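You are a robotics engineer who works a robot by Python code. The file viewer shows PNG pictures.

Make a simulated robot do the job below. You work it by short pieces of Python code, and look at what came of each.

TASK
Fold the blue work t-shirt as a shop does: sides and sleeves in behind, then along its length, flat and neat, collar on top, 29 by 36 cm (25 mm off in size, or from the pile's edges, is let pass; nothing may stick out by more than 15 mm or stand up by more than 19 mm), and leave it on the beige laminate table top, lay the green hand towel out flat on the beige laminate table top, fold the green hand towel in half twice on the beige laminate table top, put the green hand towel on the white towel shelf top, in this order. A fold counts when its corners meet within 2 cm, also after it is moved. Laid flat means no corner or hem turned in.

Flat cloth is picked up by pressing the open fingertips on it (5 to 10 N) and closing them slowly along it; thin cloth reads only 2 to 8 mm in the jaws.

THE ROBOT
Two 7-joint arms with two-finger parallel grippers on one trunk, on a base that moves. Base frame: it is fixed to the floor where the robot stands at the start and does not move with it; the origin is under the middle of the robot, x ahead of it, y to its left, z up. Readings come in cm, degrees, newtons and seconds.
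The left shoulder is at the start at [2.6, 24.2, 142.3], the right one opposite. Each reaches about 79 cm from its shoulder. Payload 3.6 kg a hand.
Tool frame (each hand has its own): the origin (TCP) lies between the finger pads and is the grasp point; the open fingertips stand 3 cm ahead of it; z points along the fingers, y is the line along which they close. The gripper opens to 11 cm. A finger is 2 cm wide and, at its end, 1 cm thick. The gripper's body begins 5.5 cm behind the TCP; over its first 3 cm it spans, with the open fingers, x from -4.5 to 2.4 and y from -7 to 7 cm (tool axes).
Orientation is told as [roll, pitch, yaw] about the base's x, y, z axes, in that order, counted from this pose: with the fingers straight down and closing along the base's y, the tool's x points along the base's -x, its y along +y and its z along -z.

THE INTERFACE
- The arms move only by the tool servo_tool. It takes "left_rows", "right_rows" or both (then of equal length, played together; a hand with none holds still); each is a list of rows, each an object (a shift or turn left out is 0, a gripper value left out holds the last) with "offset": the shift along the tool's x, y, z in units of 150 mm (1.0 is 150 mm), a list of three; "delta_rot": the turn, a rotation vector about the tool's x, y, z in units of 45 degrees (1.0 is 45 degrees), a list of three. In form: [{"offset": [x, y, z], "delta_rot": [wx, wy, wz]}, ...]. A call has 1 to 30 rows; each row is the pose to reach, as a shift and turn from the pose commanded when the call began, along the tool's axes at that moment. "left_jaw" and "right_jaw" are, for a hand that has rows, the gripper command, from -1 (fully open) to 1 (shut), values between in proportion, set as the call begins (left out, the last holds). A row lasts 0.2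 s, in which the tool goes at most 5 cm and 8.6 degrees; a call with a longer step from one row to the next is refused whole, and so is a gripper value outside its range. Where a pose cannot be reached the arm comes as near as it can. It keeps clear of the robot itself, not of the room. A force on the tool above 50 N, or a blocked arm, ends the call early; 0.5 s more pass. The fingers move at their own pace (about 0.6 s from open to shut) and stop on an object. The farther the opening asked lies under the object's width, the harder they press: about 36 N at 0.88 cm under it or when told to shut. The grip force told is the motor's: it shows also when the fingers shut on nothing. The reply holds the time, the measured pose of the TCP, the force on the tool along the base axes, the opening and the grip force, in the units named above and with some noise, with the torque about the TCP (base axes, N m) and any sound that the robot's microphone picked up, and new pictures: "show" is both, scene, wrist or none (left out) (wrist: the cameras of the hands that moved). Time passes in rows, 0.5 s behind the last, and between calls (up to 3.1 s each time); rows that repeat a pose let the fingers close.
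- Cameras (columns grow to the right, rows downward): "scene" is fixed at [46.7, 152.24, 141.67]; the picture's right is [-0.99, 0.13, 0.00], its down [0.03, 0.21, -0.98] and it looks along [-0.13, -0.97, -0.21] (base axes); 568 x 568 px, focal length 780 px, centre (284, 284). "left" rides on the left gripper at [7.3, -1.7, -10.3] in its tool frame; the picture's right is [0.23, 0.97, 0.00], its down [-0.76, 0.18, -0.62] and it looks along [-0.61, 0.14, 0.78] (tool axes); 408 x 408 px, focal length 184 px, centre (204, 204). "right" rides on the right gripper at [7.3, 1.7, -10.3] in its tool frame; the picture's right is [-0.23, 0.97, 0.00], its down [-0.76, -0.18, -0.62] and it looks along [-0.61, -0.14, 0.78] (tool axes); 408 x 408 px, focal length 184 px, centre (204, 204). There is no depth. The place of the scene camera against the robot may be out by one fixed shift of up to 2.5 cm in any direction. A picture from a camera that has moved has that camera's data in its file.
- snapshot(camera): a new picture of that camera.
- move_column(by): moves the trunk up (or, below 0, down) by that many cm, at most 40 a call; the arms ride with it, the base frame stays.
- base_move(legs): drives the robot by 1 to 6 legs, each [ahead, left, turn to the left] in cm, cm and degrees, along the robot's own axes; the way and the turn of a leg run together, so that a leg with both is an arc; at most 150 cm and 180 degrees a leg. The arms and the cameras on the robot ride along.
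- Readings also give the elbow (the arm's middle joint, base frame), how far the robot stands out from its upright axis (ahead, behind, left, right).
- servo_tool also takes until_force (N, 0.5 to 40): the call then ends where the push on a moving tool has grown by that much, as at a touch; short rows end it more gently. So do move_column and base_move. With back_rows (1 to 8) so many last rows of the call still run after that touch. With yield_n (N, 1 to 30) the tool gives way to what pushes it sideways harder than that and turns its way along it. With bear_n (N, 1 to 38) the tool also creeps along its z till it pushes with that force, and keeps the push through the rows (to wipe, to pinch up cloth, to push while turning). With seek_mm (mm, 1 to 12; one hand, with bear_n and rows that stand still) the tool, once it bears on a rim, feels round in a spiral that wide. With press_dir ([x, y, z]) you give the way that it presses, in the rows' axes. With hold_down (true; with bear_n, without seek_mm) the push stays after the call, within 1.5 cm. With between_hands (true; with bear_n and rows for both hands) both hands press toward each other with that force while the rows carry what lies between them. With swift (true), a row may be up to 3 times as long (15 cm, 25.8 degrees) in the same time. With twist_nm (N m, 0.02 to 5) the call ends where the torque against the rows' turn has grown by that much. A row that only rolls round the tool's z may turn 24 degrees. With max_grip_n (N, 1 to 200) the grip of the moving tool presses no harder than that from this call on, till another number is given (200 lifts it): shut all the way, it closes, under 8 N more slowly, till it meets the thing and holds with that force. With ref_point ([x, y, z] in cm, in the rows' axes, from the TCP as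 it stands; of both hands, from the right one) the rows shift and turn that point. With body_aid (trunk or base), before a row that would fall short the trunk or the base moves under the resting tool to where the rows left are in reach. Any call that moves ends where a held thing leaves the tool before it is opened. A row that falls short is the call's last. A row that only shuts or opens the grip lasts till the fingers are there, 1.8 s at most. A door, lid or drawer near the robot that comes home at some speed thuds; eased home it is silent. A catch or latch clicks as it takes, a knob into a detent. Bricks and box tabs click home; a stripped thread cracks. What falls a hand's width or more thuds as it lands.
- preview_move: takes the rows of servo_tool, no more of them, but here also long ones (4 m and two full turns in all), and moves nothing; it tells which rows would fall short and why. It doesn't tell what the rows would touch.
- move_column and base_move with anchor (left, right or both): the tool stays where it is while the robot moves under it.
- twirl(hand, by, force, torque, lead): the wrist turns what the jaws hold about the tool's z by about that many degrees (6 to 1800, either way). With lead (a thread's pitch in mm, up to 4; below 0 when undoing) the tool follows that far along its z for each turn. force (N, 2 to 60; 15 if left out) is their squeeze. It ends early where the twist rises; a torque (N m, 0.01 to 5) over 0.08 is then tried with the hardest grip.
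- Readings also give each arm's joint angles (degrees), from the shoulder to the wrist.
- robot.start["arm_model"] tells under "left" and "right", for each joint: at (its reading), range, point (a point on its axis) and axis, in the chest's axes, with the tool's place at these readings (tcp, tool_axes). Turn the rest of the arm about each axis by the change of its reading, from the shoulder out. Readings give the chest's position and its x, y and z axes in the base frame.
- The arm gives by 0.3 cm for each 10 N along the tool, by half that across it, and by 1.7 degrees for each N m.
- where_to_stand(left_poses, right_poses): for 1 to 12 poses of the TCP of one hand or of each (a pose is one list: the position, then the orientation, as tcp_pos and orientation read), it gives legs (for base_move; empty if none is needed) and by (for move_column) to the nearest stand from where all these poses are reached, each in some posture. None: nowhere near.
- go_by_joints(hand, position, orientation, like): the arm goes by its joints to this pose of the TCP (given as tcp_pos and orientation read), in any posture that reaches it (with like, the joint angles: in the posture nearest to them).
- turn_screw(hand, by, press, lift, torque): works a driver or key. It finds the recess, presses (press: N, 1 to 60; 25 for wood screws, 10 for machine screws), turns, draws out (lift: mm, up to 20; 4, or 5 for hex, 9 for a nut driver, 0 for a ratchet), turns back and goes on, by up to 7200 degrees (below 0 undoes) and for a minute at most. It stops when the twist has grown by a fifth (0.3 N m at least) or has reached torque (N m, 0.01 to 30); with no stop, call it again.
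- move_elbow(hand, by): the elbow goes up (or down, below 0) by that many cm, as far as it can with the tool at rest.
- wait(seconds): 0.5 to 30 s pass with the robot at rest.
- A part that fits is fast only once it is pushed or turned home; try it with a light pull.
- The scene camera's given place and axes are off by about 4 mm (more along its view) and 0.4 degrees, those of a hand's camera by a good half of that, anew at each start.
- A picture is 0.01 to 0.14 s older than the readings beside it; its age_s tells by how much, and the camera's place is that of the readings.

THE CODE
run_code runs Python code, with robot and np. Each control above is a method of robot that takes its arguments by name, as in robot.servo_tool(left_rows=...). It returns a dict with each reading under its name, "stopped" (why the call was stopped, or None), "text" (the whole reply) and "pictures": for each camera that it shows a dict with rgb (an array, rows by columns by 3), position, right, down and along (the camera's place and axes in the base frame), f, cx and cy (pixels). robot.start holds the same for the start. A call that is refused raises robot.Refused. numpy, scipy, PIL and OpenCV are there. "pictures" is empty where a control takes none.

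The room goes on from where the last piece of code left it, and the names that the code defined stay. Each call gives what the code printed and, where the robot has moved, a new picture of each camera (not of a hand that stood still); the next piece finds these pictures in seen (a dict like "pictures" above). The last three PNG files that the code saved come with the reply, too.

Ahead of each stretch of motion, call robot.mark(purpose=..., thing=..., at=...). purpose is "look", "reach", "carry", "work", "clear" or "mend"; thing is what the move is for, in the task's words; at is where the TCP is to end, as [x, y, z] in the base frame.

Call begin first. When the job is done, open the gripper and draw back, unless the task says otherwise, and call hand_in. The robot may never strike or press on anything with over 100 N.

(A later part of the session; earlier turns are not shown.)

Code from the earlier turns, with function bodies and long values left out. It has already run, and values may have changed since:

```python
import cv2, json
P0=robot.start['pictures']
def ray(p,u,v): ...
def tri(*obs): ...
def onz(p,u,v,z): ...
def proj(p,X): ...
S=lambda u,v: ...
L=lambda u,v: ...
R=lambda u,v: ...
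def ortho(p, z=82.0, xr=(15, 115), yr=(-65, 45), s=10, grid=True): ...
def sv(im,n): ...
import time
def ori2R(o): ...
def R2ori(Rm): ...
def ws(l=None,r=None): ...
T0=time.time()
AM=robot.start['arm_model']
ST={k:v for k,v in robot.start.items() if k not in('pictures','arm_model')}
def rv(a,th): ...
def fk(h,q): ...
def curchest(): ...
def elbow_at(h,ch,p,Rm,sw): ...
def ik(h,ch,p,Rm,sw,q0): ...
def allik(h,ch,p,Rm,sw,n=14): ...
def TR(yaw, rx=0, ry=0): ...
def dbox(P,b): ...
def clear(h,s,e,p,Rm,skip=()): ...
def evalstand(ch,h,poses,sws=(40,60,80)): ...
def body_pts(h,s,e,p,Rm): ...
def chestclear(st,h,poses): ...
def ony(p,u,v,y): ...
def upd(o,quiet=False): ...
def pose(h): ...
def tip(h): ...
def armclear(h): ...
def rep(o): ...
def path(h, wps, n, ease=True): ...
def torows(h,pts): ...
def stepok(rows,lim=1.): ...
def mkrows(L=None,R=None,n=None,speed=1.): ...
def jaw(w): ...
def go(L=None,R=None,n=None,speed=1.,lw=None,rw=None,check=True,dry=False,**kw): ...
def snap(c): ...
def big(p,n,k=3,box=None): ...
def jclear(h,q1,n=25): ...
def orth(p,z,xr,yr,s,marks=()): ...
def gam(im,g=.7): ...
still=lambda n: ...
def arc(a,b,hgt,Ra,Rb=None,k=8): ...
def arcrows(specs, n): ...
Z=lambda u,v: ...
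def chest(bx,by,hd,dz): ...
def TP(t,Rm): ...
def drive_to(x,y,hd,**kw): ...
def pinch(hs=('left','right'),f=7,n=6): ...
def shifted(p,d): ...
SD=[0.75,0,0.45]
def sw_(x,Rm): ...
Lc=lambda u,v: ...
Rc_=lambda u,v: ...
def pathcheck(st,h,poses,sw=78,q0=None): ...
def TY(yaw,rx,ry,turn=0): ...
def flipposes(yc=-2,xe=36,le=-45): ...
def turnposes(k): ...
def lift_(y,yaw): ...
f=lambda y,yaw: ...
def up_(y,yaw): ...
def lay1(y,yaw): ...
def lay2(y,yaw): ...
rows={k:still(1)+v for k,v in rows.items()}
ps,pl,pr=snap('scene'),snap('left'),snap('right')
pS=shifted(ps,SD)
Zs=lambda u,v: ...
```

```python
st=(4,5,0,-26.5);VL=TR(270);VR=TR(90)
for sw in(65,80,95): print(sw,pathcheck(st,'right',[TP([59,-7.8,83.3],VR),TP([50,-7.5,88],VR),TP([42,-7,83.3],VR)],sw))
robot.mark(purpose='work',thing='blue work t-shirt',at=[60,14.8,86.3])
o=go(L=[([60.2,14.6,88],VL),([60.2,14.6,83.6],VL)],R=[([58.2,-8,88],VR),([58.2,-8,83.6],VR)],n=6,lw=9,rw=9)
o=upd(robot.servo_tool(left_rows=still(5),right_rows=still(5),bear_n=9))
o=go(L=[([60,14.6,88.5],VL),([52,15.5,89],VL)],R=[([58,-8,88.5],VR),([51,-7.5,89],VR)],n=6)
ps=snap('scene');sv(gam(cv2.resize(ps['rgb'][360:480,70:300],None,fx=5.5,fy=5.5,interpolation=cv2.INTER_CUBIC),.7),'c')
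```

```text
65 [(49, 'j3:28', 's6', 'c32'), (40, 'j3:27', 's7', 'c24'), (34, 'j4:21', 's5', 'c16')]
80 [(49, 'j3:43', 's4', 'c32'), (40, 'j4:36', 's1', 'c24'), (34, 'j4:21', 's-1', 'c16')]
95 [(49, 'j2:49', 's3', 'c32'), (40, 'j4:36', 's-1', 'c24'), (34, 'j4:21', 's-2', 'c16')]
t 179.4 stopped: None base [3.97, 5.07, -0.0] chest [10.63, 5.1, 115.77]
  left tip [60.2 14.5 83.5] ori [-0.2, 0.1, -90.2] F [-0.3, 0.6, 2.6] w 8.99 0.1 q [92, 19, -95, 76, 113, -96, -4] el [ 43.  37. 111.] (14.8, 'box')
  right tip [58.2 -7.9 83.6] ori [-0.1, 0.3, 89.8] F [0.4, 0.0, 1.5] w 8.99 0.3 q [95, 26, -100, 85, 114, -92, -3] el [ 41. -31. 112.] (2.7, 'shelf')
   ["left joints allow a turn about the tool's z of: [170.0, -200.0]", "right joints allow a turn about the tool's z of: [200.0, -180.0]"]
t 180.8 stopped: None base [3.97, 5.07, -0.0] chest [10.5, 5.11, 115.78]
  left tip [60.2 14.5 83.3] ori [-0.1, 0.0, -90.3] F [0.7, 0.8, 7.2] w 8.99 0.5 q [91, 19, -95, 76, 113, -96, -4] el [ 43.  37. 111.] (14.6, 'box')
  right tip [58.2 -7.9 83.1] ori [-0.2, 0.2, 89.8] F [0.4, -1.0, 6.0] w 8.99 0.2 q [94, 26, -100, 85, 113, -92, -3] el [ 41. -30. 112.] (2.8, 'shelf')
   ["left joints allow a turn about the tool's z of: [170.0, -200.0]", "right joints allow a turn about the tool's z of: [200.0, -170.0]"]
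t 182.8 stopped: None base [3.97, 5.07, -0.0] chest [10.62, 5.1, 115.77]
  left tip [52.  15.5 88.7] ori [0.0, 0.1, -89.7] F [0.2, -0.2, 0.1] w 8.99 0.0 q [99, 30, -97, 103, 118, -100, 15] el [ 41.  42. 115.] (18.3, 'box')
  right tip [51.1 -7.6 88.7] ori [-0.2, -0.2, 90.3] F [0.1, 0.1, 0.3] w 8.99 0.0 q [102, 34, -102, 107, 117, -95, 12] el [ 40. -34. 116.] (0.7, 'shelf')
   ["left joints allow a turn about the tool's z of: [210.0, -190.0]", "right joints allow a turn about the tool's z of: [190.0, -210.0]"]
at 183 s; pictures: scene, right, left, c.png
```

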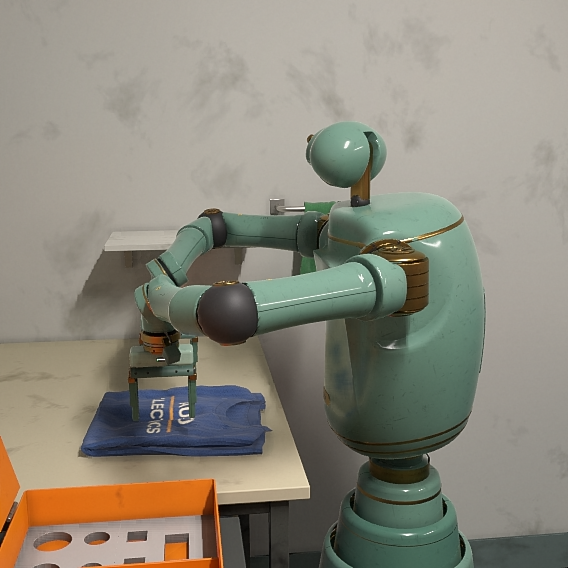

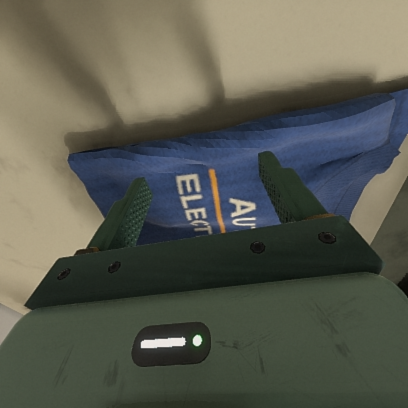

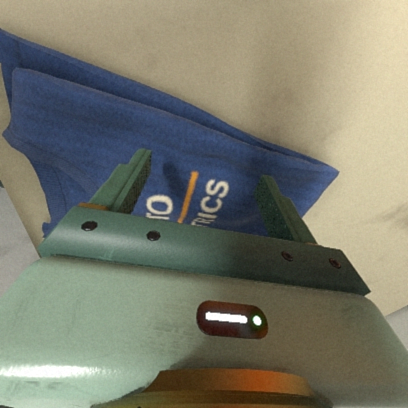

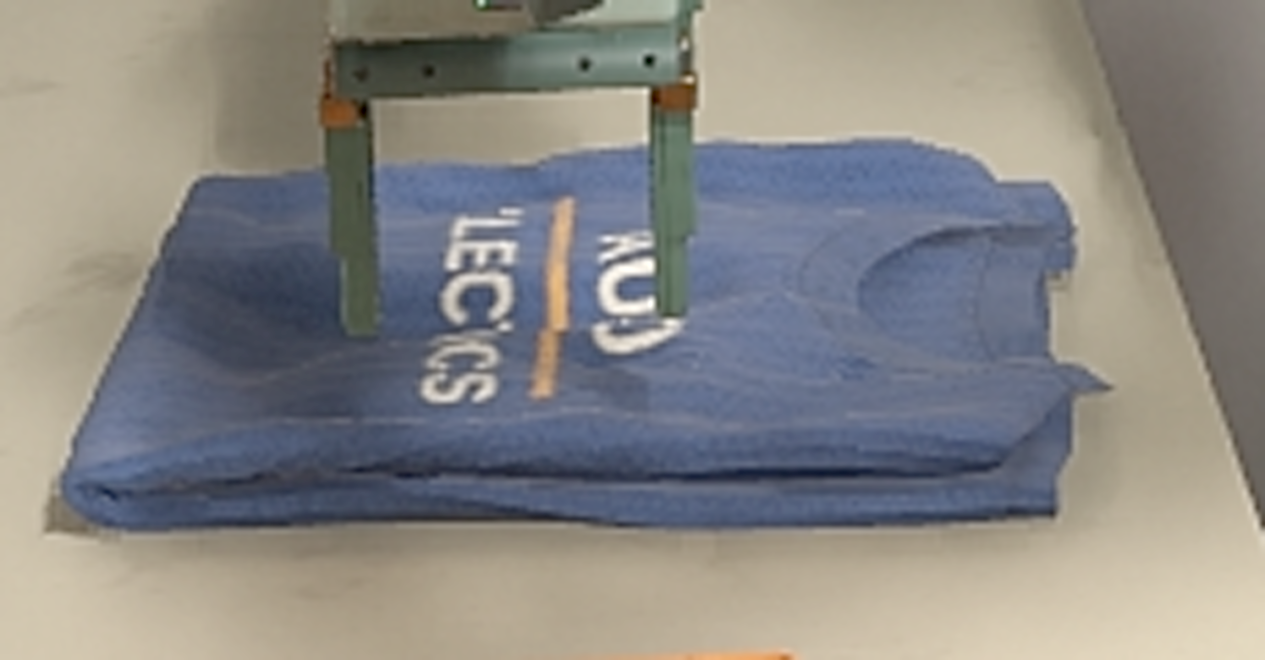

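```python
robot.mark(purpose='work',thing='blue work t-shirt',at=[42,16,86.3])
o=upd(robot.move_elbow(hand='right',by=9))
VR2=TR(90,-14)
o=go(L=[([42.5,16.3,88],VL),([42.5,16.3,83.9],VL)],R=[([42.3,-6.6,88.5],VR2),([42.3,-7,84.2],VR2)],n=6,until_force=None) if False else go(L=[([42.5,16.3,88],VL),([42.5,16.3,83.9],VL)],R=[([42.3,-6.6,88.5],VR2),([42.3,-7,84.4],VR2)],n=6)
o=upd(robot.servo_tool(left_rows=still(7),right_rows=still(7),bear_n=9))
```

```text
t 184.0 stopped: None base [3.97, 5.07, -0.0] chest [10.61, 5.1, 115.71]
  left tip [52.  15.5 88.7] ori [-0.2, 0.1, -89.8] F [-0.3, -0.2, 0.1] w 8.99 0.0 q [99, 30, -97, 103, 118, -100, 14] el [ 41.  42. 114.] (18.4, 'box')
  right tip [51.  -7.6 88.8] ori [0.0, -0.4, 90.3] F [0.1, 0.1, 0.3] w 8.99 0.1 q [124, 25, -129, 107, 124, -68, -1] el [ 40. -30. 125.] (10.3, 'shelf')
t 185.8 stopped: None base [3.97, 5.07, -0.0] chest [10.71, 5.11, 115.66]
  left tip [42.6 16.3 83.8] ori [0.3, -0.3, -89.8] F [0.0, -0.1, 0.7] w 8.99 0.1 q [94, 35, -103, 123, 105, -95, 29] el [ 40.  45. 112.] (13.8, 'box')
  right tip [42.4 -7.1 84.4] ori [0.2, 14.2, 89.9] F [0.0, -0.1, 0.7] w 8.99 0.1 q [120, 13, -131, 118, 116, -75, 27] el [ 42. -24. 124.] (13.4, 'shelf')
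   ["left joints allow a turn about the tool's z of: [210.0, -150.0]", "right joints allow a turn about the tool's z of: [160.0, -240.0]"]
t 187.7 stopped: None base [3.97, 5.07, -0.0] chest [10.55, 5.12, 115.69]
  left tip [42.5 16.3 83.1] ori [0.7, -0.3, -89.8] F [0.3, 0.0, 8.3] w 8.99 0.1 q [93, 34, -103, 123, 103, -94, 29] el [ 40.  45. 111.] (13.2, 'box')
  right tip [42.3 -7.3 83.1] ori [0.1, 14.1, 89.9] F [0.5, 1.3, 5.6] w 8.96 0.0 q [119, 13, -132, 118, 113, -74, 27] el [ 42. -24. 123.] (13.0, 'shelf')
   ["left joints allow a turn about the tool's z of: [210.0, -150.0]", "right joints allow a turn about the tool's z of: [150.0, -210.0]"]
at 188 s; pictures: scene, right, left
```

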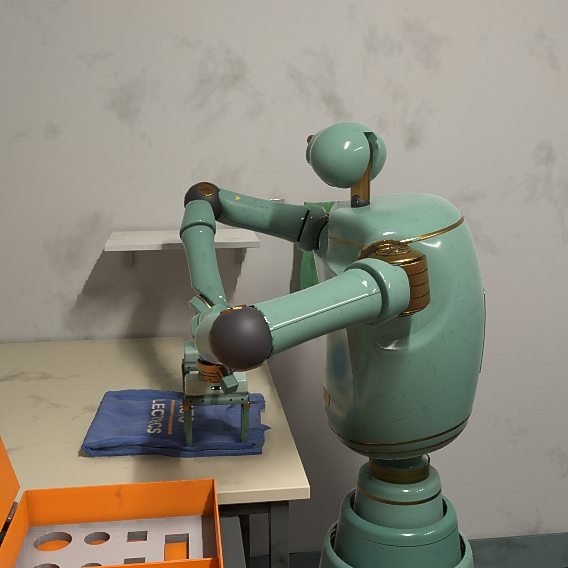

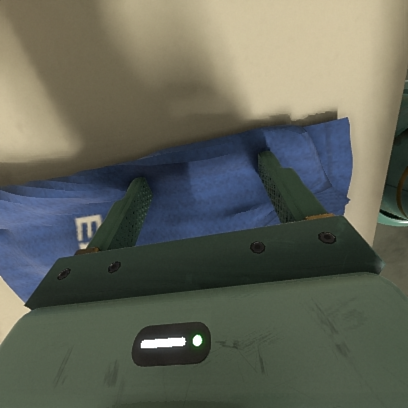

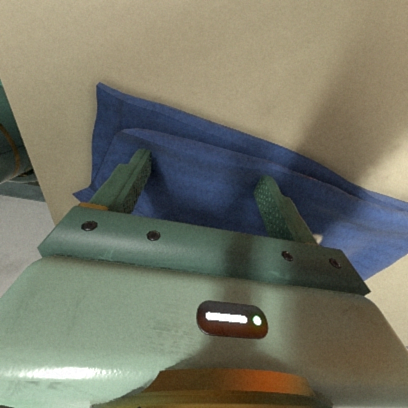

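```python
ch=curchest();s=ch[0]+ch[1]@np.array(AM['right']['point'][1]);p,Rm=pose('right')
print([(sw,np.linalg.norm(elbow_at('right',ch,p,Rm,sw)[0]-ST['right_elbow']).round(1)) for sw in(35,45,55,65)])
for sw in(45,55,65,75): print(sw,pathcheck(st,'right',[TP([43,y,83.1],TR(90,l)) for y,l in((-12,-18),(-18,-24),(-24,-30),(-29,-35))],sw))
print(pathcheck(st,'left',[TP([43,y,83.1],VL) for y in(10,0,-6)],80))
```

```text
[(35, np.float64(7.4)), (45, np.float64(3.2)), (55, np.float64(1.0)), (65, np.float64(5.2))]
45 [(36, 'j3:8', 's13', 'c16'), (35, 'j3:4', 's11', 'c16'), (34, 'j3:0', 's8', 'c17'), (34, 'j3:0', 's5', 'c19')]
55 [(36, 'j3:15', 's10', 'c16'), (35, 'j3:12', 's7', 'c16'), (34, 'j3:9', 's4', 'c17'), (34, 'j3:6', 's2', 'c19')]
65 [(36, 'j3:23', 's6', 'c16'), (35, 'j3:21', 's3', 'c16'), (34, 'j3:19', 's1', 'c17'), (34, 'j3:17', 's-2', 'c19')]
75 [(36, 'j4:26', 's2', 'c16'), (35, 'j4:23', 's-1', 'c16'), (34, 'j4:22', 's-3', 'c17'), (34, 'j4:22', 's-5', 'c19')]
[(38, 'j4:30', 'b18', 'c16'), (44, 'j2:25', 'b24', 'c16'), (48, 'j2:14', 'b25', 'c16')]
at 188 s; pictures: none, as the robot has not moved
```

```python
robot.mark(purpose='carry',thing='blue work t-shirt',at=[42.5,-5.7,86.1])
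tl,tr=tip('left'),tip('right')
o=go(L=[(tl+[0,-10,0],pose('left')[1])],R=[(tr+[0,-10,0],pose('right')[1])],n=8,bear_n=5)
tr=tip('right')
o=go(R=[(tr+[0,0.5,4],pose('right')[1]),([37,-20,100],TR(90,-5))],n=7)
```

```text
t 190.0 stopped: None base [3.97, 5.07, -0.0] chest [10.6, 5.1, 115.68]
  left tip [42.5  6.3 83.2] ori [0.4, -0.1, -89.8] F [-0.2, 1.6, 4.6] w 8.99 0.0 q [94, 15, -103, 111, 107, -94, 36] el [ 43.  35. 111.] (20.5, 'box')
  right tip [ 42.3 -17.2  83.7] ori [0.1, 14.0, 90.0] F [0.0, 0.4, 0.8] w 8.99 0.1 q [123, 31, -139, 126, 106, -74, 20] el [ 39. -33. 124.] (7.2, 'shelf')
   ["left joints allow a turn about the tool's z of: [220.0, -140.0]", "right joints allow a turn about the tool's z of: [150.0, -200.0]"]
t 192.1 stopped: None base [3.97, 5.07, -0.0] chest [10.56, 5.12, 115.87]
  left tip [42.5  6.3 83.2] ori [0.4, -0.2, -89.8] F [-0.3, 1.1, 4.6] w 8.99 0.1 q [93, 15, -103, 111, 106, -94, 36] el [ 43.  35. 111.] (20.4, 'box')
  right tip [ 37.  -19.9 100. ] ori [0.1, 5.2, 90.0] F [-0.1, 0.0, 0.2] w 8.99 0.0 q [146, 58, -125, 142, 138, -98, 14] el [ 26. -44. 128.] (5.8, 'rail')
   ["right joints allow a turn about the tool's z of: [170.0, -220.0]"]
at 192 s; pictures: scene, right, left
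```

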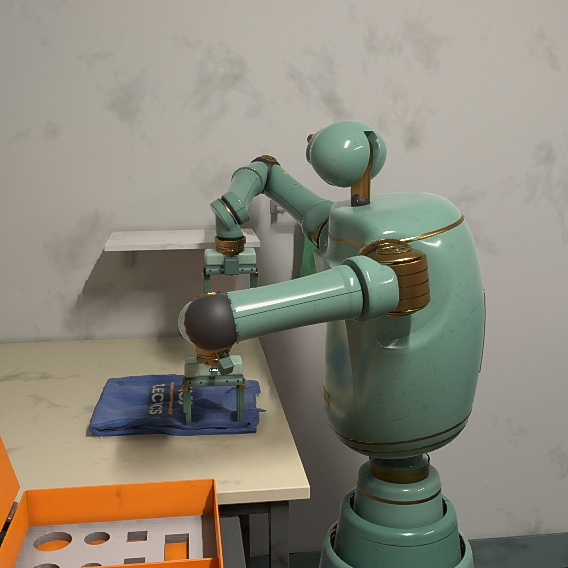

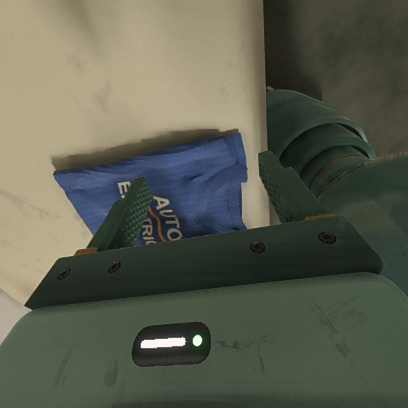

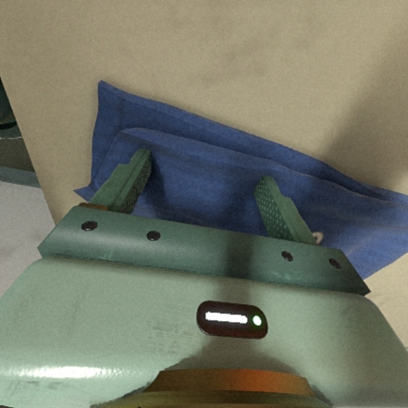

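```python
tl=tip('left')
o=go(L=[(tl+[0.5,-12,0],pose('left')[1])],n=10,bear_n=5)
robot.mark(purpose='clear',thing='blue work t-shirt',at=[46,0,108])
tl=tip('left')
o=go(L=[(tl+[0,0,4],pose('left')[1]),([48,2,106],VL)],n=8)
ps,pl,pr=snap('scene'),snap('left'),snap('right')
sv(gam(cv2.resize(ps['rgb'][335:435,80:290],None,fx=6,fy=6,interpolation=cv2.INTER_CUBIC),.7),'c')
sv(gam(orth(pl,84,(26,74),(-38,4),22)),'a');sv(gam(orth(pr,84,(26,74),(-38,4),22)),'b')
```

```text
t 194.5 stopped: None base [3.97, 5.07, -0.0] chest [10.55, 5.1, 115.88]
  left tip [42.9 -5.6 83.2] ori [0.3, -0.1, -89.8] F [-0.3, 1.7, 4.1] w 8.99 0.1 q [92, -6, -101, 88, 111, -95, 35] el [ 43.  23. 111.] (22.9, 'box')
  right tip [ 37.  -19.9  99.9] ori [0.2, 5.3, 90.0] F [0.1, 0.2, 0.3] w 8.99 0.0 q [146, 58, -125, 141, 138, -98, 14] el [ 27. -44. 128.] (5.8, 'rail')
   ["left joints allow a turn about the tool's z of: [220.0, -160.0]"]
t 196.9 stopped: None base [3.97, 5.07, -0.0] chest [10.58, 5.12, 115.87]
  left tip [ 48.    2.  105.9] ori [-0.1, -0.3, -90.4] F [-0.1, -0.3, -0.1] w 8.99 0.1 q [119, 8, -89, 91, 146, -113, 31] el [ 42.  30. 126.] (27.9, 'lid')
  right tip [ 37.  -19.9 100. ] ori [0.2, 5.3, 90.0] F [0.3, 0.1, 0.0] w 8.99 0.1 q [146, 58, -125, 142, 138, -98, 14] el [ 26. -44. 128.] (5.8, 'rail')
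   ["left joints allow a turn about the tool's z of: [240.0, -170.0]"]
at 197 s; pictures: scene, left, c.png, a.png, b.png
```

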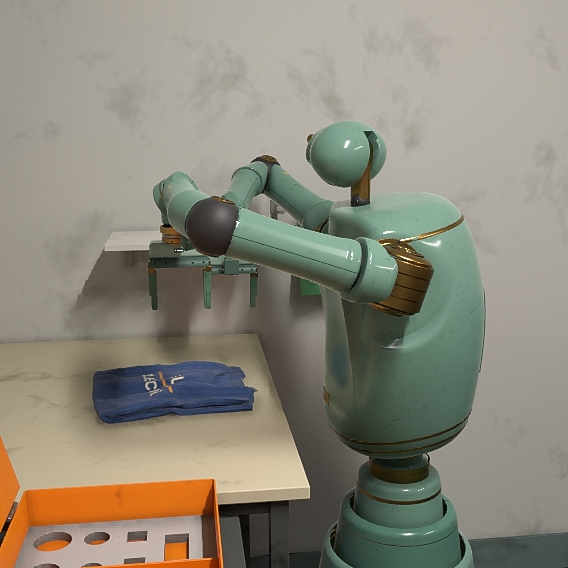

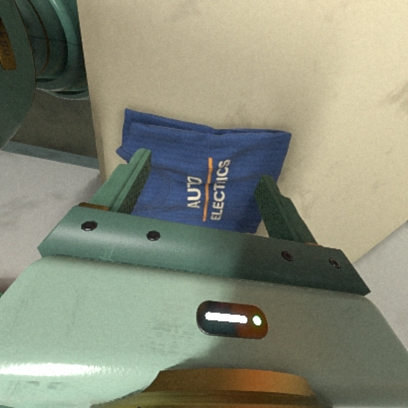

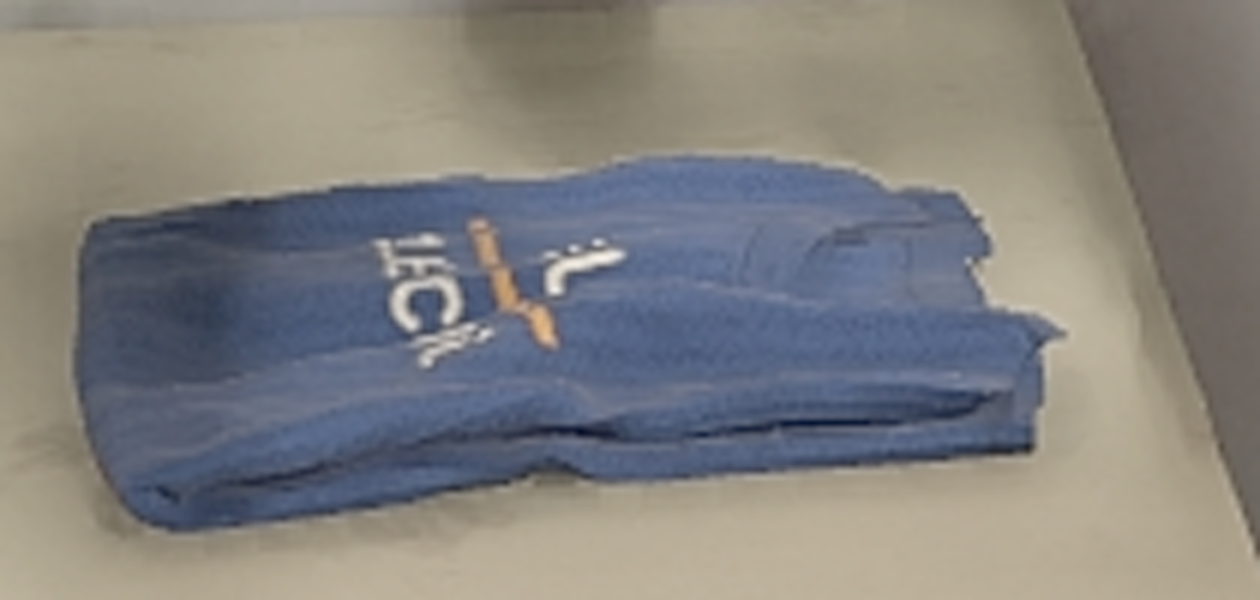

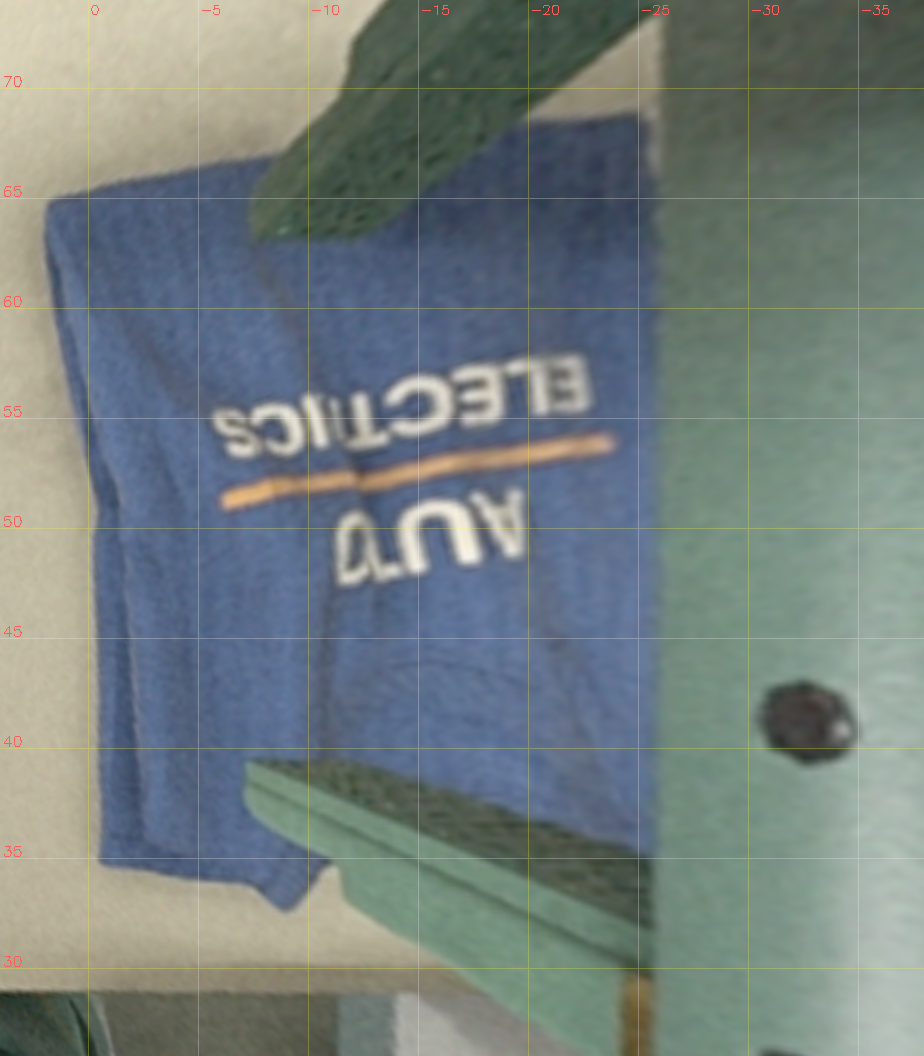

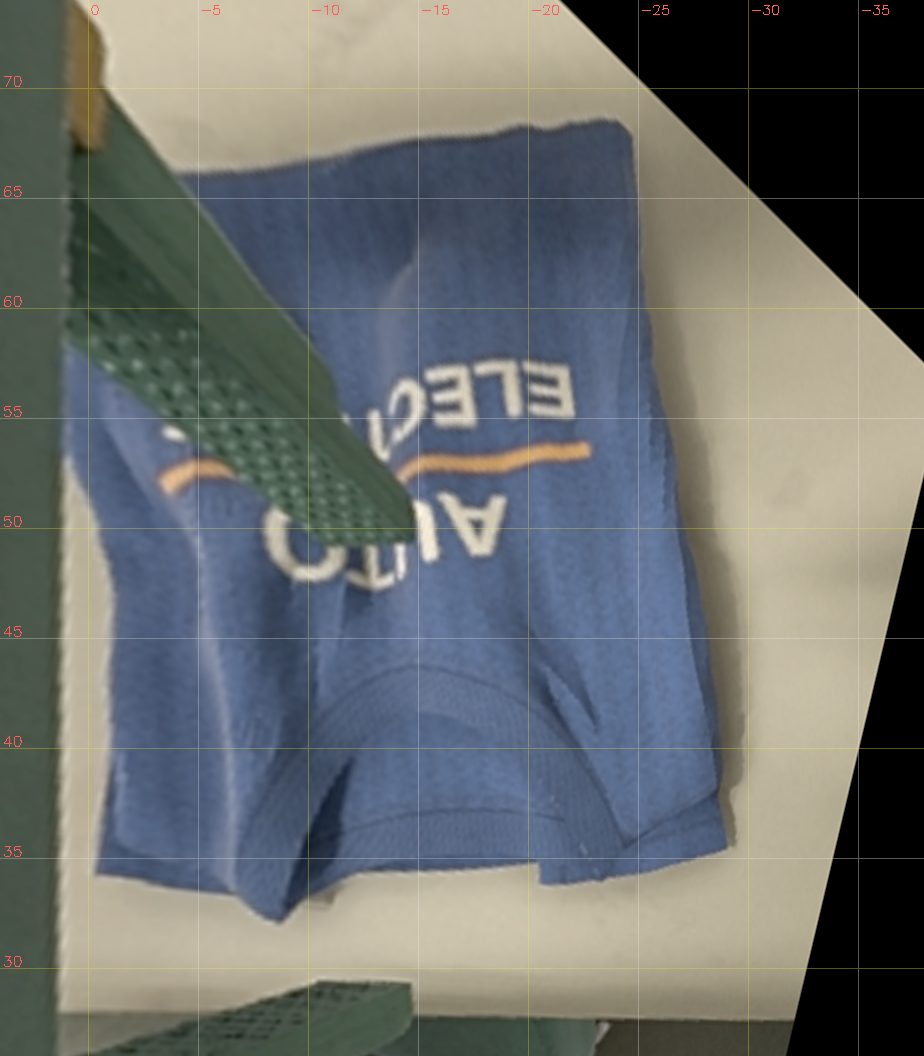

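```python
robot.mark(purpose='mend',thing='blue work t-shirt',at=[43,-2.3,86.2])
o=drive_to(3,16,-10)
VR3=TR(97,-20);VL3=TR(272)
o=go(L=[([43.5,-3,92],VL3),([43.2,-4.2,84.1],VL3)],R=[([42.5,-22,92],VR3),([42.5,-25.2,84.6],VR3)],speed=.7,rw=4.5)
o=upd(robot.servo_tool(left_rows=still(8),right_rows=still(8),bear_n=7))
```

```text
t 198.4 stopped: None base [3.78, 15.95, -10.0] chest [9.54, 14.68, 115.88]
  left tip [ 45.9   5.1 105.8] ori [-0.1, -0.2, -100.3] F [0.0, 0.2, 0.3] w 8.99 0.1 q [119, 7, -90, 91, 146, -113, 31] el [ 45.  34. 126.] (25.0, 'lid')
  right tip [ 31.2 -14.5 100. ] ori [0.2, 5.3, 80.0] F [0.2, -0.1, 0.3] w 8.99 0.1 q [146, 58, -125, 142, 138, -98, 14] el [ 17. -37. 128.] (10.6, 'rail')
t 200.8 stopped: None base [3.78, 15.95, -10.0] chest [9.58, 14.61, 115.83]
  left tip [43.2 -4.2 84.1] ori [0.0, -0.2, -88.0] F [0.0, -0.2, 0.2] w 8.99 0.1 q [95, -11, -102, 75, 116, -93, 37] el [ 44.  24. 112.] (23.6, 'box')
  right tip [ 42.5 -25.2  84.6] ori [2.4, 19.9, 97.4] F [0.2, 0.0, 0.3] w 4.48 0.2 q [112, 52, -124, 114, 102, -96, -13] el [ 24. -36. 118.] (1.7, 'shelf')
   ["left joints allow a turn about the tool's z of: [220.0, -150.0]", "right joints allow a turn about the tool's z of: [190.0, -160.0]"]
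t 202.8 stopped: None base [3.78, 15.95, -10.0] chest [9.53, 14.65, 115.84]
  left tip [43.2 -4.3 83.2] ori [0.1, -0.3, -88.0] F [0.1, 0.3, 6.1] w 8.99 0.1 q [94, -11, -102, 74, 114, -92, 36] el [ 43.  24. 112.] (23.1, 'box')
  right tip [ 42.5 -25.7  83.2] ori [2.3, 20.0, 97.4] F [-0.4, 0.8, 3.5] w 4.48 0.0 q [109, 52, -124, 113, 100, -94, -14] el [ 24. -36. 117.] (1.0, 'shelf')
   ["left joints allow a turn about the tool's z of: [210.0, -150.0]", "right joints allow a turn about the tool's z of: [190.0, -160.0]"]
at 203 s; pictures: scene, right, left
```

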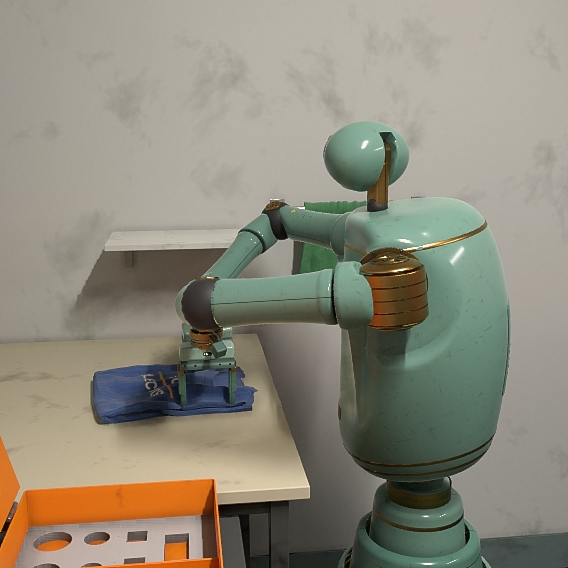

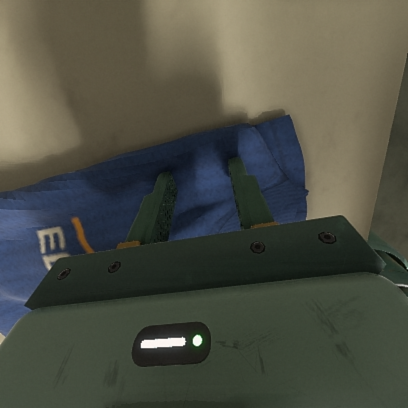

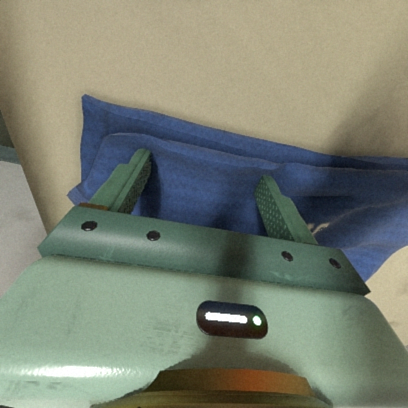

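```python
tl=tip('left')
o=go(L=[(tl+[-0.2,2.1,0],rv([0,0,1],np.radians(3))@pose('left')[1])],n=6,bear_n=5)
robot.mark(purpose='clear',thing='blue work t-shirt',at=[48,4,106])
tl,tr=tip('left'),tip('right')
o=go(L=[(tl+[0,0,4],pose('left')[1]),([49,5,105],VL3)],R=[(tr+[0,1.5,4],pose('right')[1]),([47,-17,103],TR(97,-12))],n=9)
ps,pl,pr=snap('scene'),snap('left'),snap('right')
sv(gam(cv2.resize(ps['rgb'][335:435,80:290],None,fx=6,fy=6,interpolation=cv2.INTER_CUBIC),.7),'c')
sv(gam(orth(pl,84,(26,74),(-36,6),22)),'a');sv(gam(orth(pr,84,(26,74),(-36,6),22)),'b')
```

```text
t 204.4 stopped: None base [3.78, 15.95, -10.0] chest [9.53, 14.61, 115.83]
  left tip [42.9 -2.3 83.2] ori [0.2, 0.0, -85.3] F [0.7, -1.7, 5.8] w 8.99 0.0 q [95, -8, -104, 80, 114, -92, 41] el [ 44.  26. 112.] (23.1, 'box')
  right tip [ 42.5 -25.7  83.2] ori [2.3, 19.9, 97.4] F [-0.3, 1.2, 3.4] w 4.48 0.0 q [109, 52, -124, 113, 100, -94, -14] el [ 24. -36. 117.] (1.0, 'shelf')
   ["left joints allow a turn about the tool's z of: [220.0, -150.0]"]
t 207.1 stopped: None base [3.78, 15.95, -10.0] chest [9.59, 14.58, 115.82]
  left tip [ 49.1   5.2 104.9] ori [-0.1, -0.2, -87.5] F [-0.3, -0.1, 0.0] w 8.99 0.2 q [118, 7, -93, 85, 144, -111, 36] el [ 45.  34. 125.] (24.7, 'lid')
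  right tip [ 47.  -17.1 102.9] ori [1.8, 11.8, 97.2] F [-0.2, 0.0, 0.2] w 4.48 0.1 q [132, 41, -115, 106, 140, -110, -14] el [ 26. -32. 128.] (12.1, 'shelf')
   ["left joints allow a turn about the tool's z of: [240.0, -160.0]", "right joints allow a turn about the tool's z of: [200.0, -200.0]"]
at 207 s; pictures: scene, right, left, c.png, a.png, b.png
```

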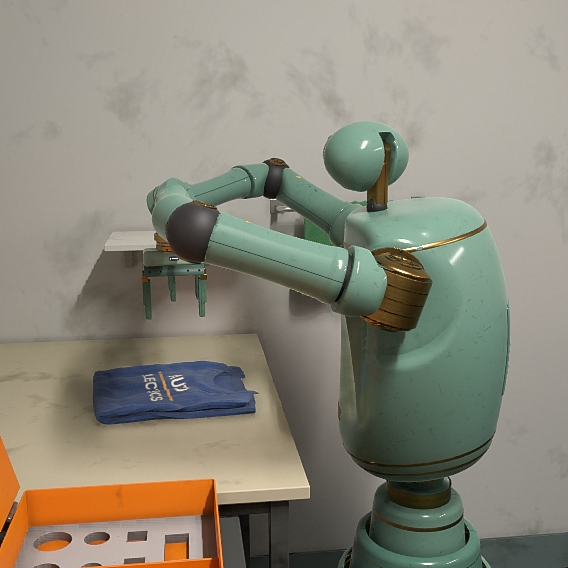

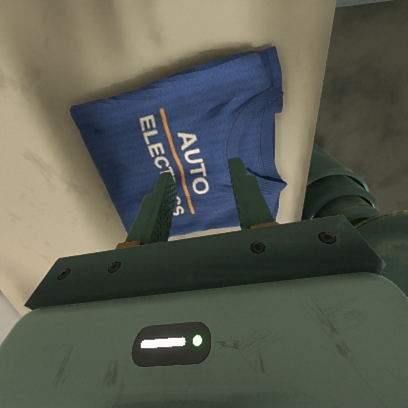

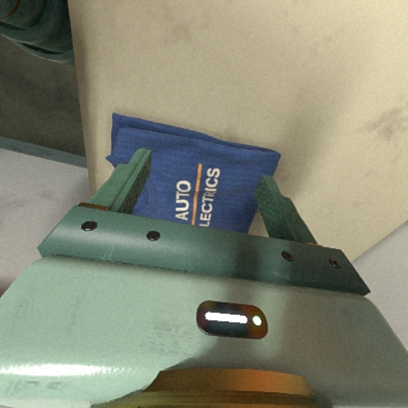

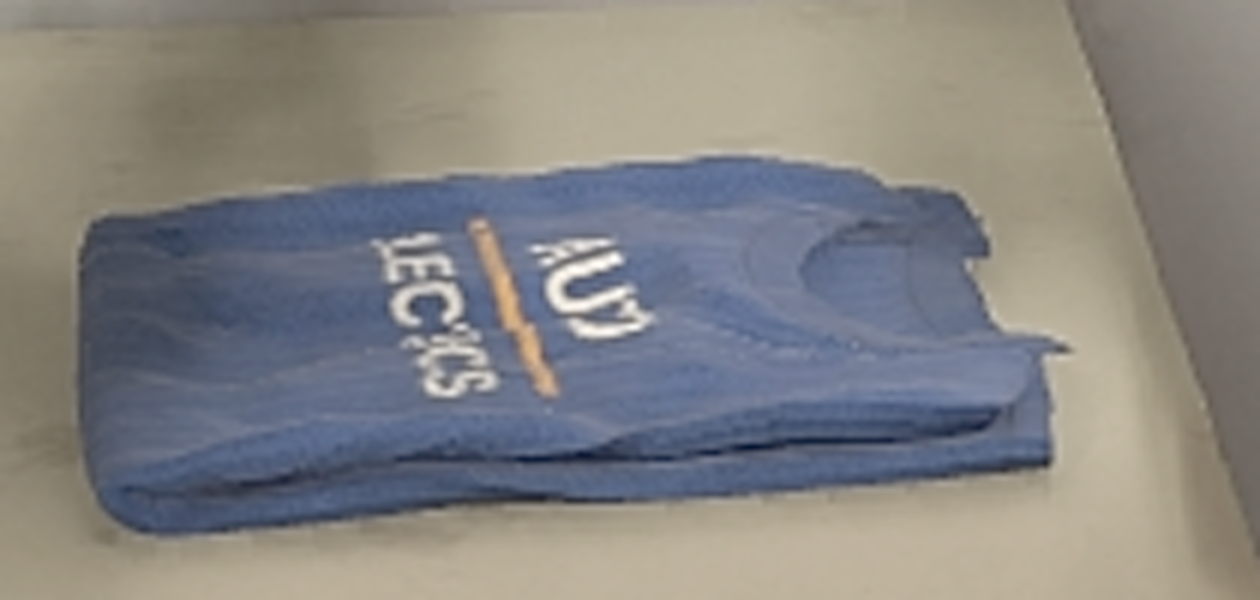

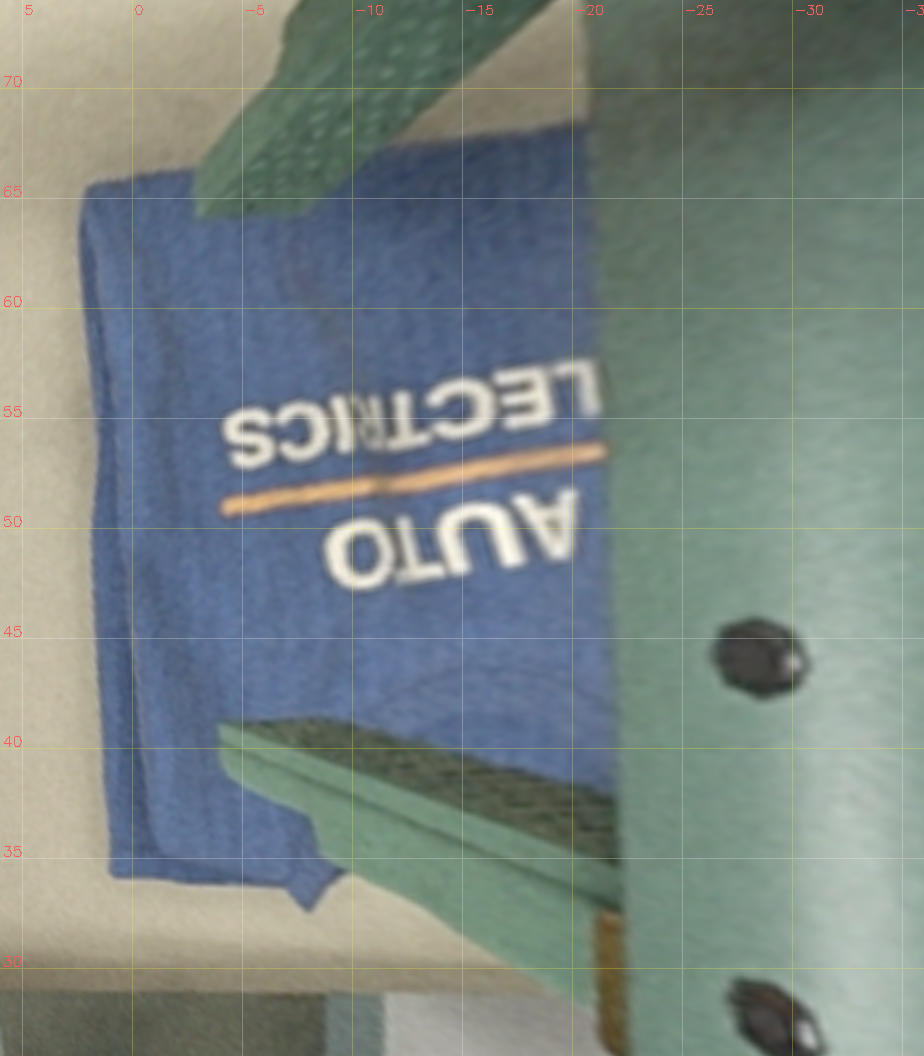

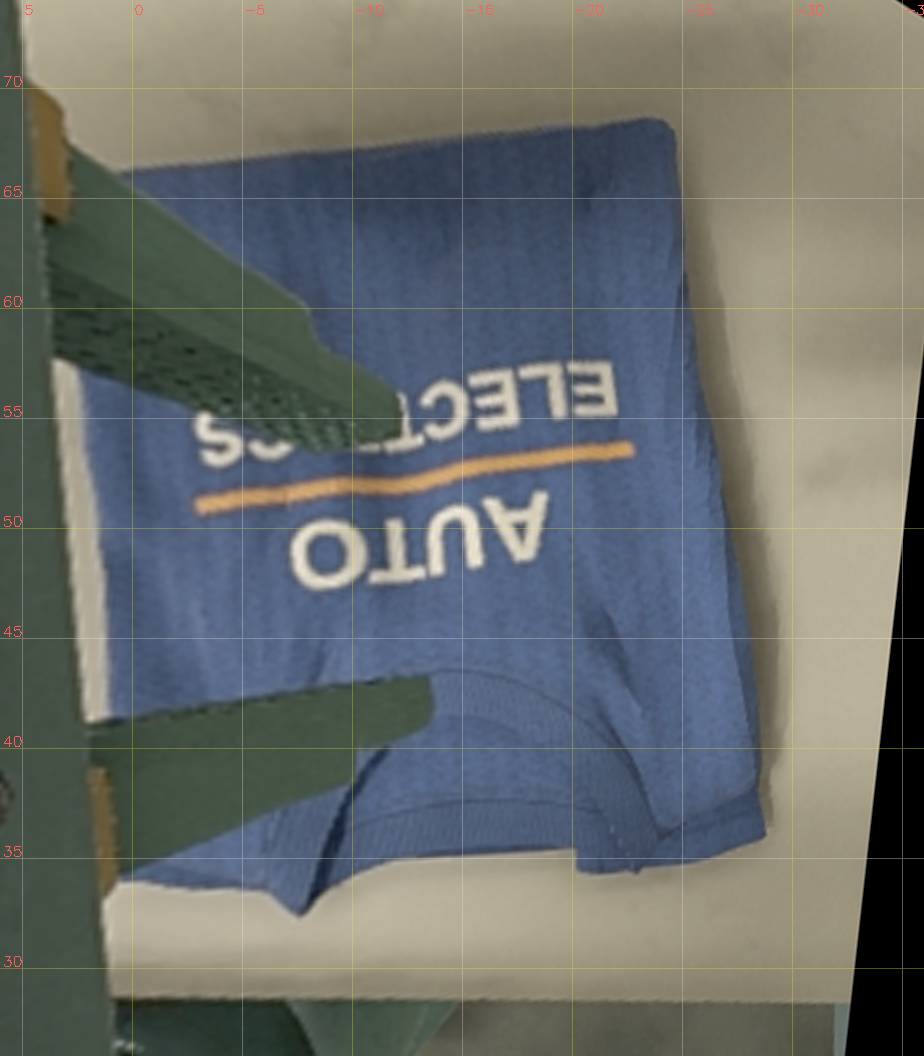

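```python
pS=shifted(ps,SD);Zs=lambda u,v:(pS,80+u/6,335+v/6)
for u,v,y in((100,218,-23),(300,188,-23.5),(450,176,-24),(620,168,-25),(740,156,-25.5),(850,170,-26.3),(930,189,-27.5)): print('R side',ony(*Zs(u,v),y))
for u,v,y in((130,487,1),(400,415,-0.5),(560,425,-0.7),(700,405,-1),(900,385,-1.5)): print('L side',ony(*Zs(u,v),y))
print('bar',tri(Zs(478,220),(pr,162,109)),tri(Zs(550,395),(pr,193,213),(pl,201,165)))
print('collar front',tri(Zs(800,272),(pr,236,142)) ,'neck L',tri(Zs(1072,350),(pr,287,184),(pl,106,158)),'hem L',tri(Zs(1052,465),(pl,113,113)),'hem R',tri(Zs(935,190),(pr,275,46)))
print('table',tri((pS,309,486),(P0['left'],954/3,199/3)))
```

```text
R side [ 67.9 -23.   85.3]
R side [ 60.4 -23.5  86. ]
R side [ 54.7 -24.   86.1]
R side [ 48.1 -25.   85.8]
R side [ 43.4 -25.5  85.9]
R side [ 39.1 -26.3  84.9]
R side [ 35.8 -27.5  83.6]
L side [64.6  1.  83.6]
L side [55.7 -0.5 85.2]
L side [50.3 -0.7 84.5]
L side [45.5 -1.  84.8]
L side [38.6 -1.5 85. ]
bar (array([ 53.5, -22.7,  84.6]), [0.13, 0.13]) (array([50.9, -3.7, 84.7]), [0.3, 0.18, 0.29])
collar front (array([ 41.6, -16.4,  84.1]), [0.16, 0.16]) neck L (array([32.3, -7.8, 83.8]), [0.28, 0.18, 0.35]) hem L (array([33.6,  0.5, 82.6]), [0.04, 0.04]) hem R (array([ 35.6, -29. ,  83.1]), [0.07, 0.07])
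table (array([27.7, 33.6, 82.2]), [0.05, 0.05])
at 207 s; pictures: none, as the robot has not moved
```

```python
for st in[(0.5,8,-52,-26.5),(0.5,10,-55,-26.5),(0.5,6,-48,-26.5)]:
  for sw in(60,80):
    print(st,sw,pathcheck(st,'left',[TP([60,y,83.3],TR(180,0,-15)) for y in(-20,-30)],sw),pathcheck(st,'right',[TP([41,y,83.3],TR(0,0,-22)) for y in(-22,-32)],sw))
```

```text
(0.5, 8, -52, -26.5) 60 [(48, 'j3:20', 's14', 'c36'), (56, 'j3:25', 's5', 'c43')] [(49, 'j2:16', 's7', 'c22'), (51, 'j2:23', 's1', 'c30')]
(0.5, 8, -52, -26.5) 80 [(48, 'j3:44', 's14', 'c36'), (56, 'j2:43', 's5', 'c43')] [(49, 'j2:21', 's7', 'c22'), (51, 'j2:28', 's2', 'c30')]
(0.5, 10, -55, -26.5) 60 [(49, 'j3:19', 's14', 'c37'), (57, 'j3:25', 's5', 'c44')] [(50, 'j2:14', 's9', 'c24'), (53, 'j2:20', 's2', 'c32')]
(0.5, 10, -55, -26.5) 80 [(49, 'j3:44', 's14', 'c37'), (57, 'j2:44', 's5', 'c44')] [(50, 'j2:19', 's9', 'c24'), (53, 'j2:24', 's3', 'c32')]
(0.5, 6, -48, -26.5) 60 [(48, 'j3:20', 's14', 'c36'), (56, 'j3:25', 's5', 'c43')] [(47, 'j2:19', 's6', 'c21'), (49, 'j3:24', 's0', 'c29')]
(0.5, 6, -48, -26.5) 80 [(48, 'j3:44', 's14', 'c36'), (56, 'j2:39', 's5', 'c43')] [(47, 'j2:25', 's6', 'c21'), (49, 'j2:33', 's1', 'c29')]
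at 207 s; pictures: none, as the robot has not moved
```

```python
robot.mark(purpose='reach',thing='blue work t-shirt',at=[59,-18,86.2])
HL=TR(180,0,-12);HR=TR(0,0,-22)
o=go(L=[([57,-2,96],TR(215,0,-12))],R=[([42,-15,95],TR(35,0,-15))],lw=2,rw=2)
o=drive_to(0.5,9,-54,anchor='both')
o=go(L=[([59.5,-16,90],HL),([60,-18.5,84.2],HL)],R=[([42.5,-19,89],HR),([43,-20.5,84.4],HR)],speed=.7)
```

```text
t 210.0 stopped: None base [3.78, 15.95, -10.0] chest [9.58, 14.6, 115.83]
  left tip [57. -2. 96.] ori [6.5, 9.8, -144.8] F [-0.1, 0.4, 0.1] w 2.0 0.0 q [99, -8, -84, 62, 112, -114, -29] el [ 44.  26. 115.] (24.6, 'lid')
  right tip [ 42. -15.  95.] ori [-8.9, -12.4, 35.9] F [0.2, 0.2, 0.2] w 1.97 0.0 q [131, 58, -123, 133, 106, -80, 51] el [ 19. -37. 124.] (7.6, 'shelf')
   ["left joints allow a turn about the tool's z of: [150.0, -230.0]", "right joints allow a turn about the tool's z of: [120.0, -220.0]"]
t 216.7 stopped: None base [0.42, 8.81, -54.5] chest [3.83, 3.8, 115.94]
  left tip [57.1 -1.8 96. ] ori [6.6, 9.7, -144.6] F [0.1, 0.1, 0.1] w 2.0 0.0 q [100, 79, -86, 124, 120, -117, -8] el [ 54.  27. 116.] (15.1, 'lid')
  right tip [ 42.1 -14.9  95. ] ori [-9.0, -12.4, 35.8] F [0.4, -0.3, 0.1] w 1.97 0.0 q [112, -16, -102, 76, 118, -78, 24] el [ 11. -29. 121.] (13.2, 'shelf')
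t 218.8 stopped: None base [0.42, 8.81, -54.5] chest [3.8, 3.79, 115.96]
  left tip [ 60.  -18.5  84.2] ori [-0.1, 12.2, 180.0] F [0.0, 0.2, 0.2] w 2.0 0.0 q [83, 46, -82, 87, 99, -103, -53] el [ 54.  10. 109.] (15.5, 'shelf')
  right tip [ 43.  -20.5  84.4] ori [0.1, -22.0, 0.0] F [0.1, 0.0, 0.4] w 1.97 0.1 q [102, -11, -114, 75, 100, -56, 52] el [ 10. -31. 116.] (8.8, 'shelf')
   ["left joints allow a turn about the tool's z of: [120.0, -220.0]", "right joints allow a turn about the tool's z of: [130.0, -220.0]"]
at 219 s; pictures: scene, right, left
```

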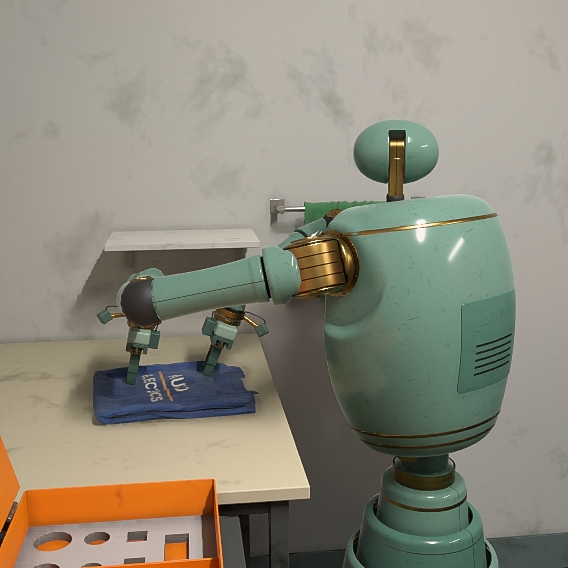

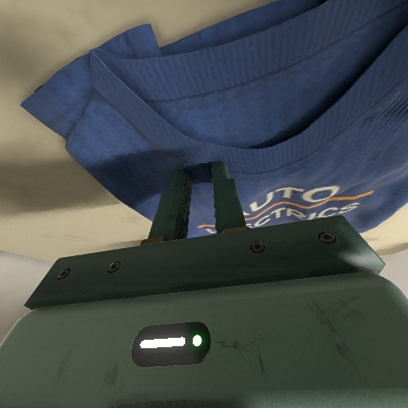

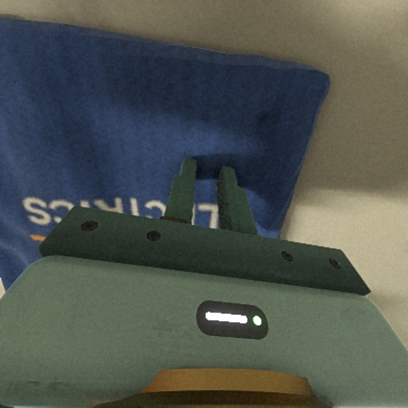

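```python
import time, inspect
print(time.time()-T0)
print(ST.keys())
print(tip('left'),tip('right'))
for c in ('scene','left','right'):
    p=snap(c); sv(p['rgb'],c+'_now') if False else None
```

```text
7202.317323207855
dict_keys(['stopped', 'text', 't', 'left_tcp_pos', 'left_orientation', 'left_ft_force', 'left_moment', 'left_grip_width', 'left_grip_force', 'left_joint angles', 'left_elbow', 'right_tcp_pos', 'right_orientation', 'right_ft_force', 'right_moment', 'right_grip_width', 'right_grip_force', 'right_joint angles', 'right_elbow', 'trunk travel left (down, up)', 'robot x, y, heading', 'stands out', 'chest position', 'chest axes', 'the right hand was carried 2.7 cm aside', "left joints allow a turn about the tool's z of", "right joints allow a turn about the tool's z of", 'left_mean force', 'right_mean force', 'cut short'])
[ 60.  -18.5  84.2] [ 43.  -20.5  84.4]
at 219 s; pictures: none, as the robot has not moved
```

```python
ps=snap('scene');pl=snap('left');pr=snap('right')
big(ps,'s.png',2);big(pl,'l.png',2);big(pr,'r.png',2)
print(ST['left_ft_force'],ST['right_ft_force'],ST['left_elbow'],ST['right_elbow'])
```

```text
[0.0, 0.2, 0.2] [0.1, 0.0, 0.4] [54.49, 10.2, 109.11] [10.09, -31.2, 115.7]
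at 219 s; pictures: s.png.png, l.png.png, r.png.png
```

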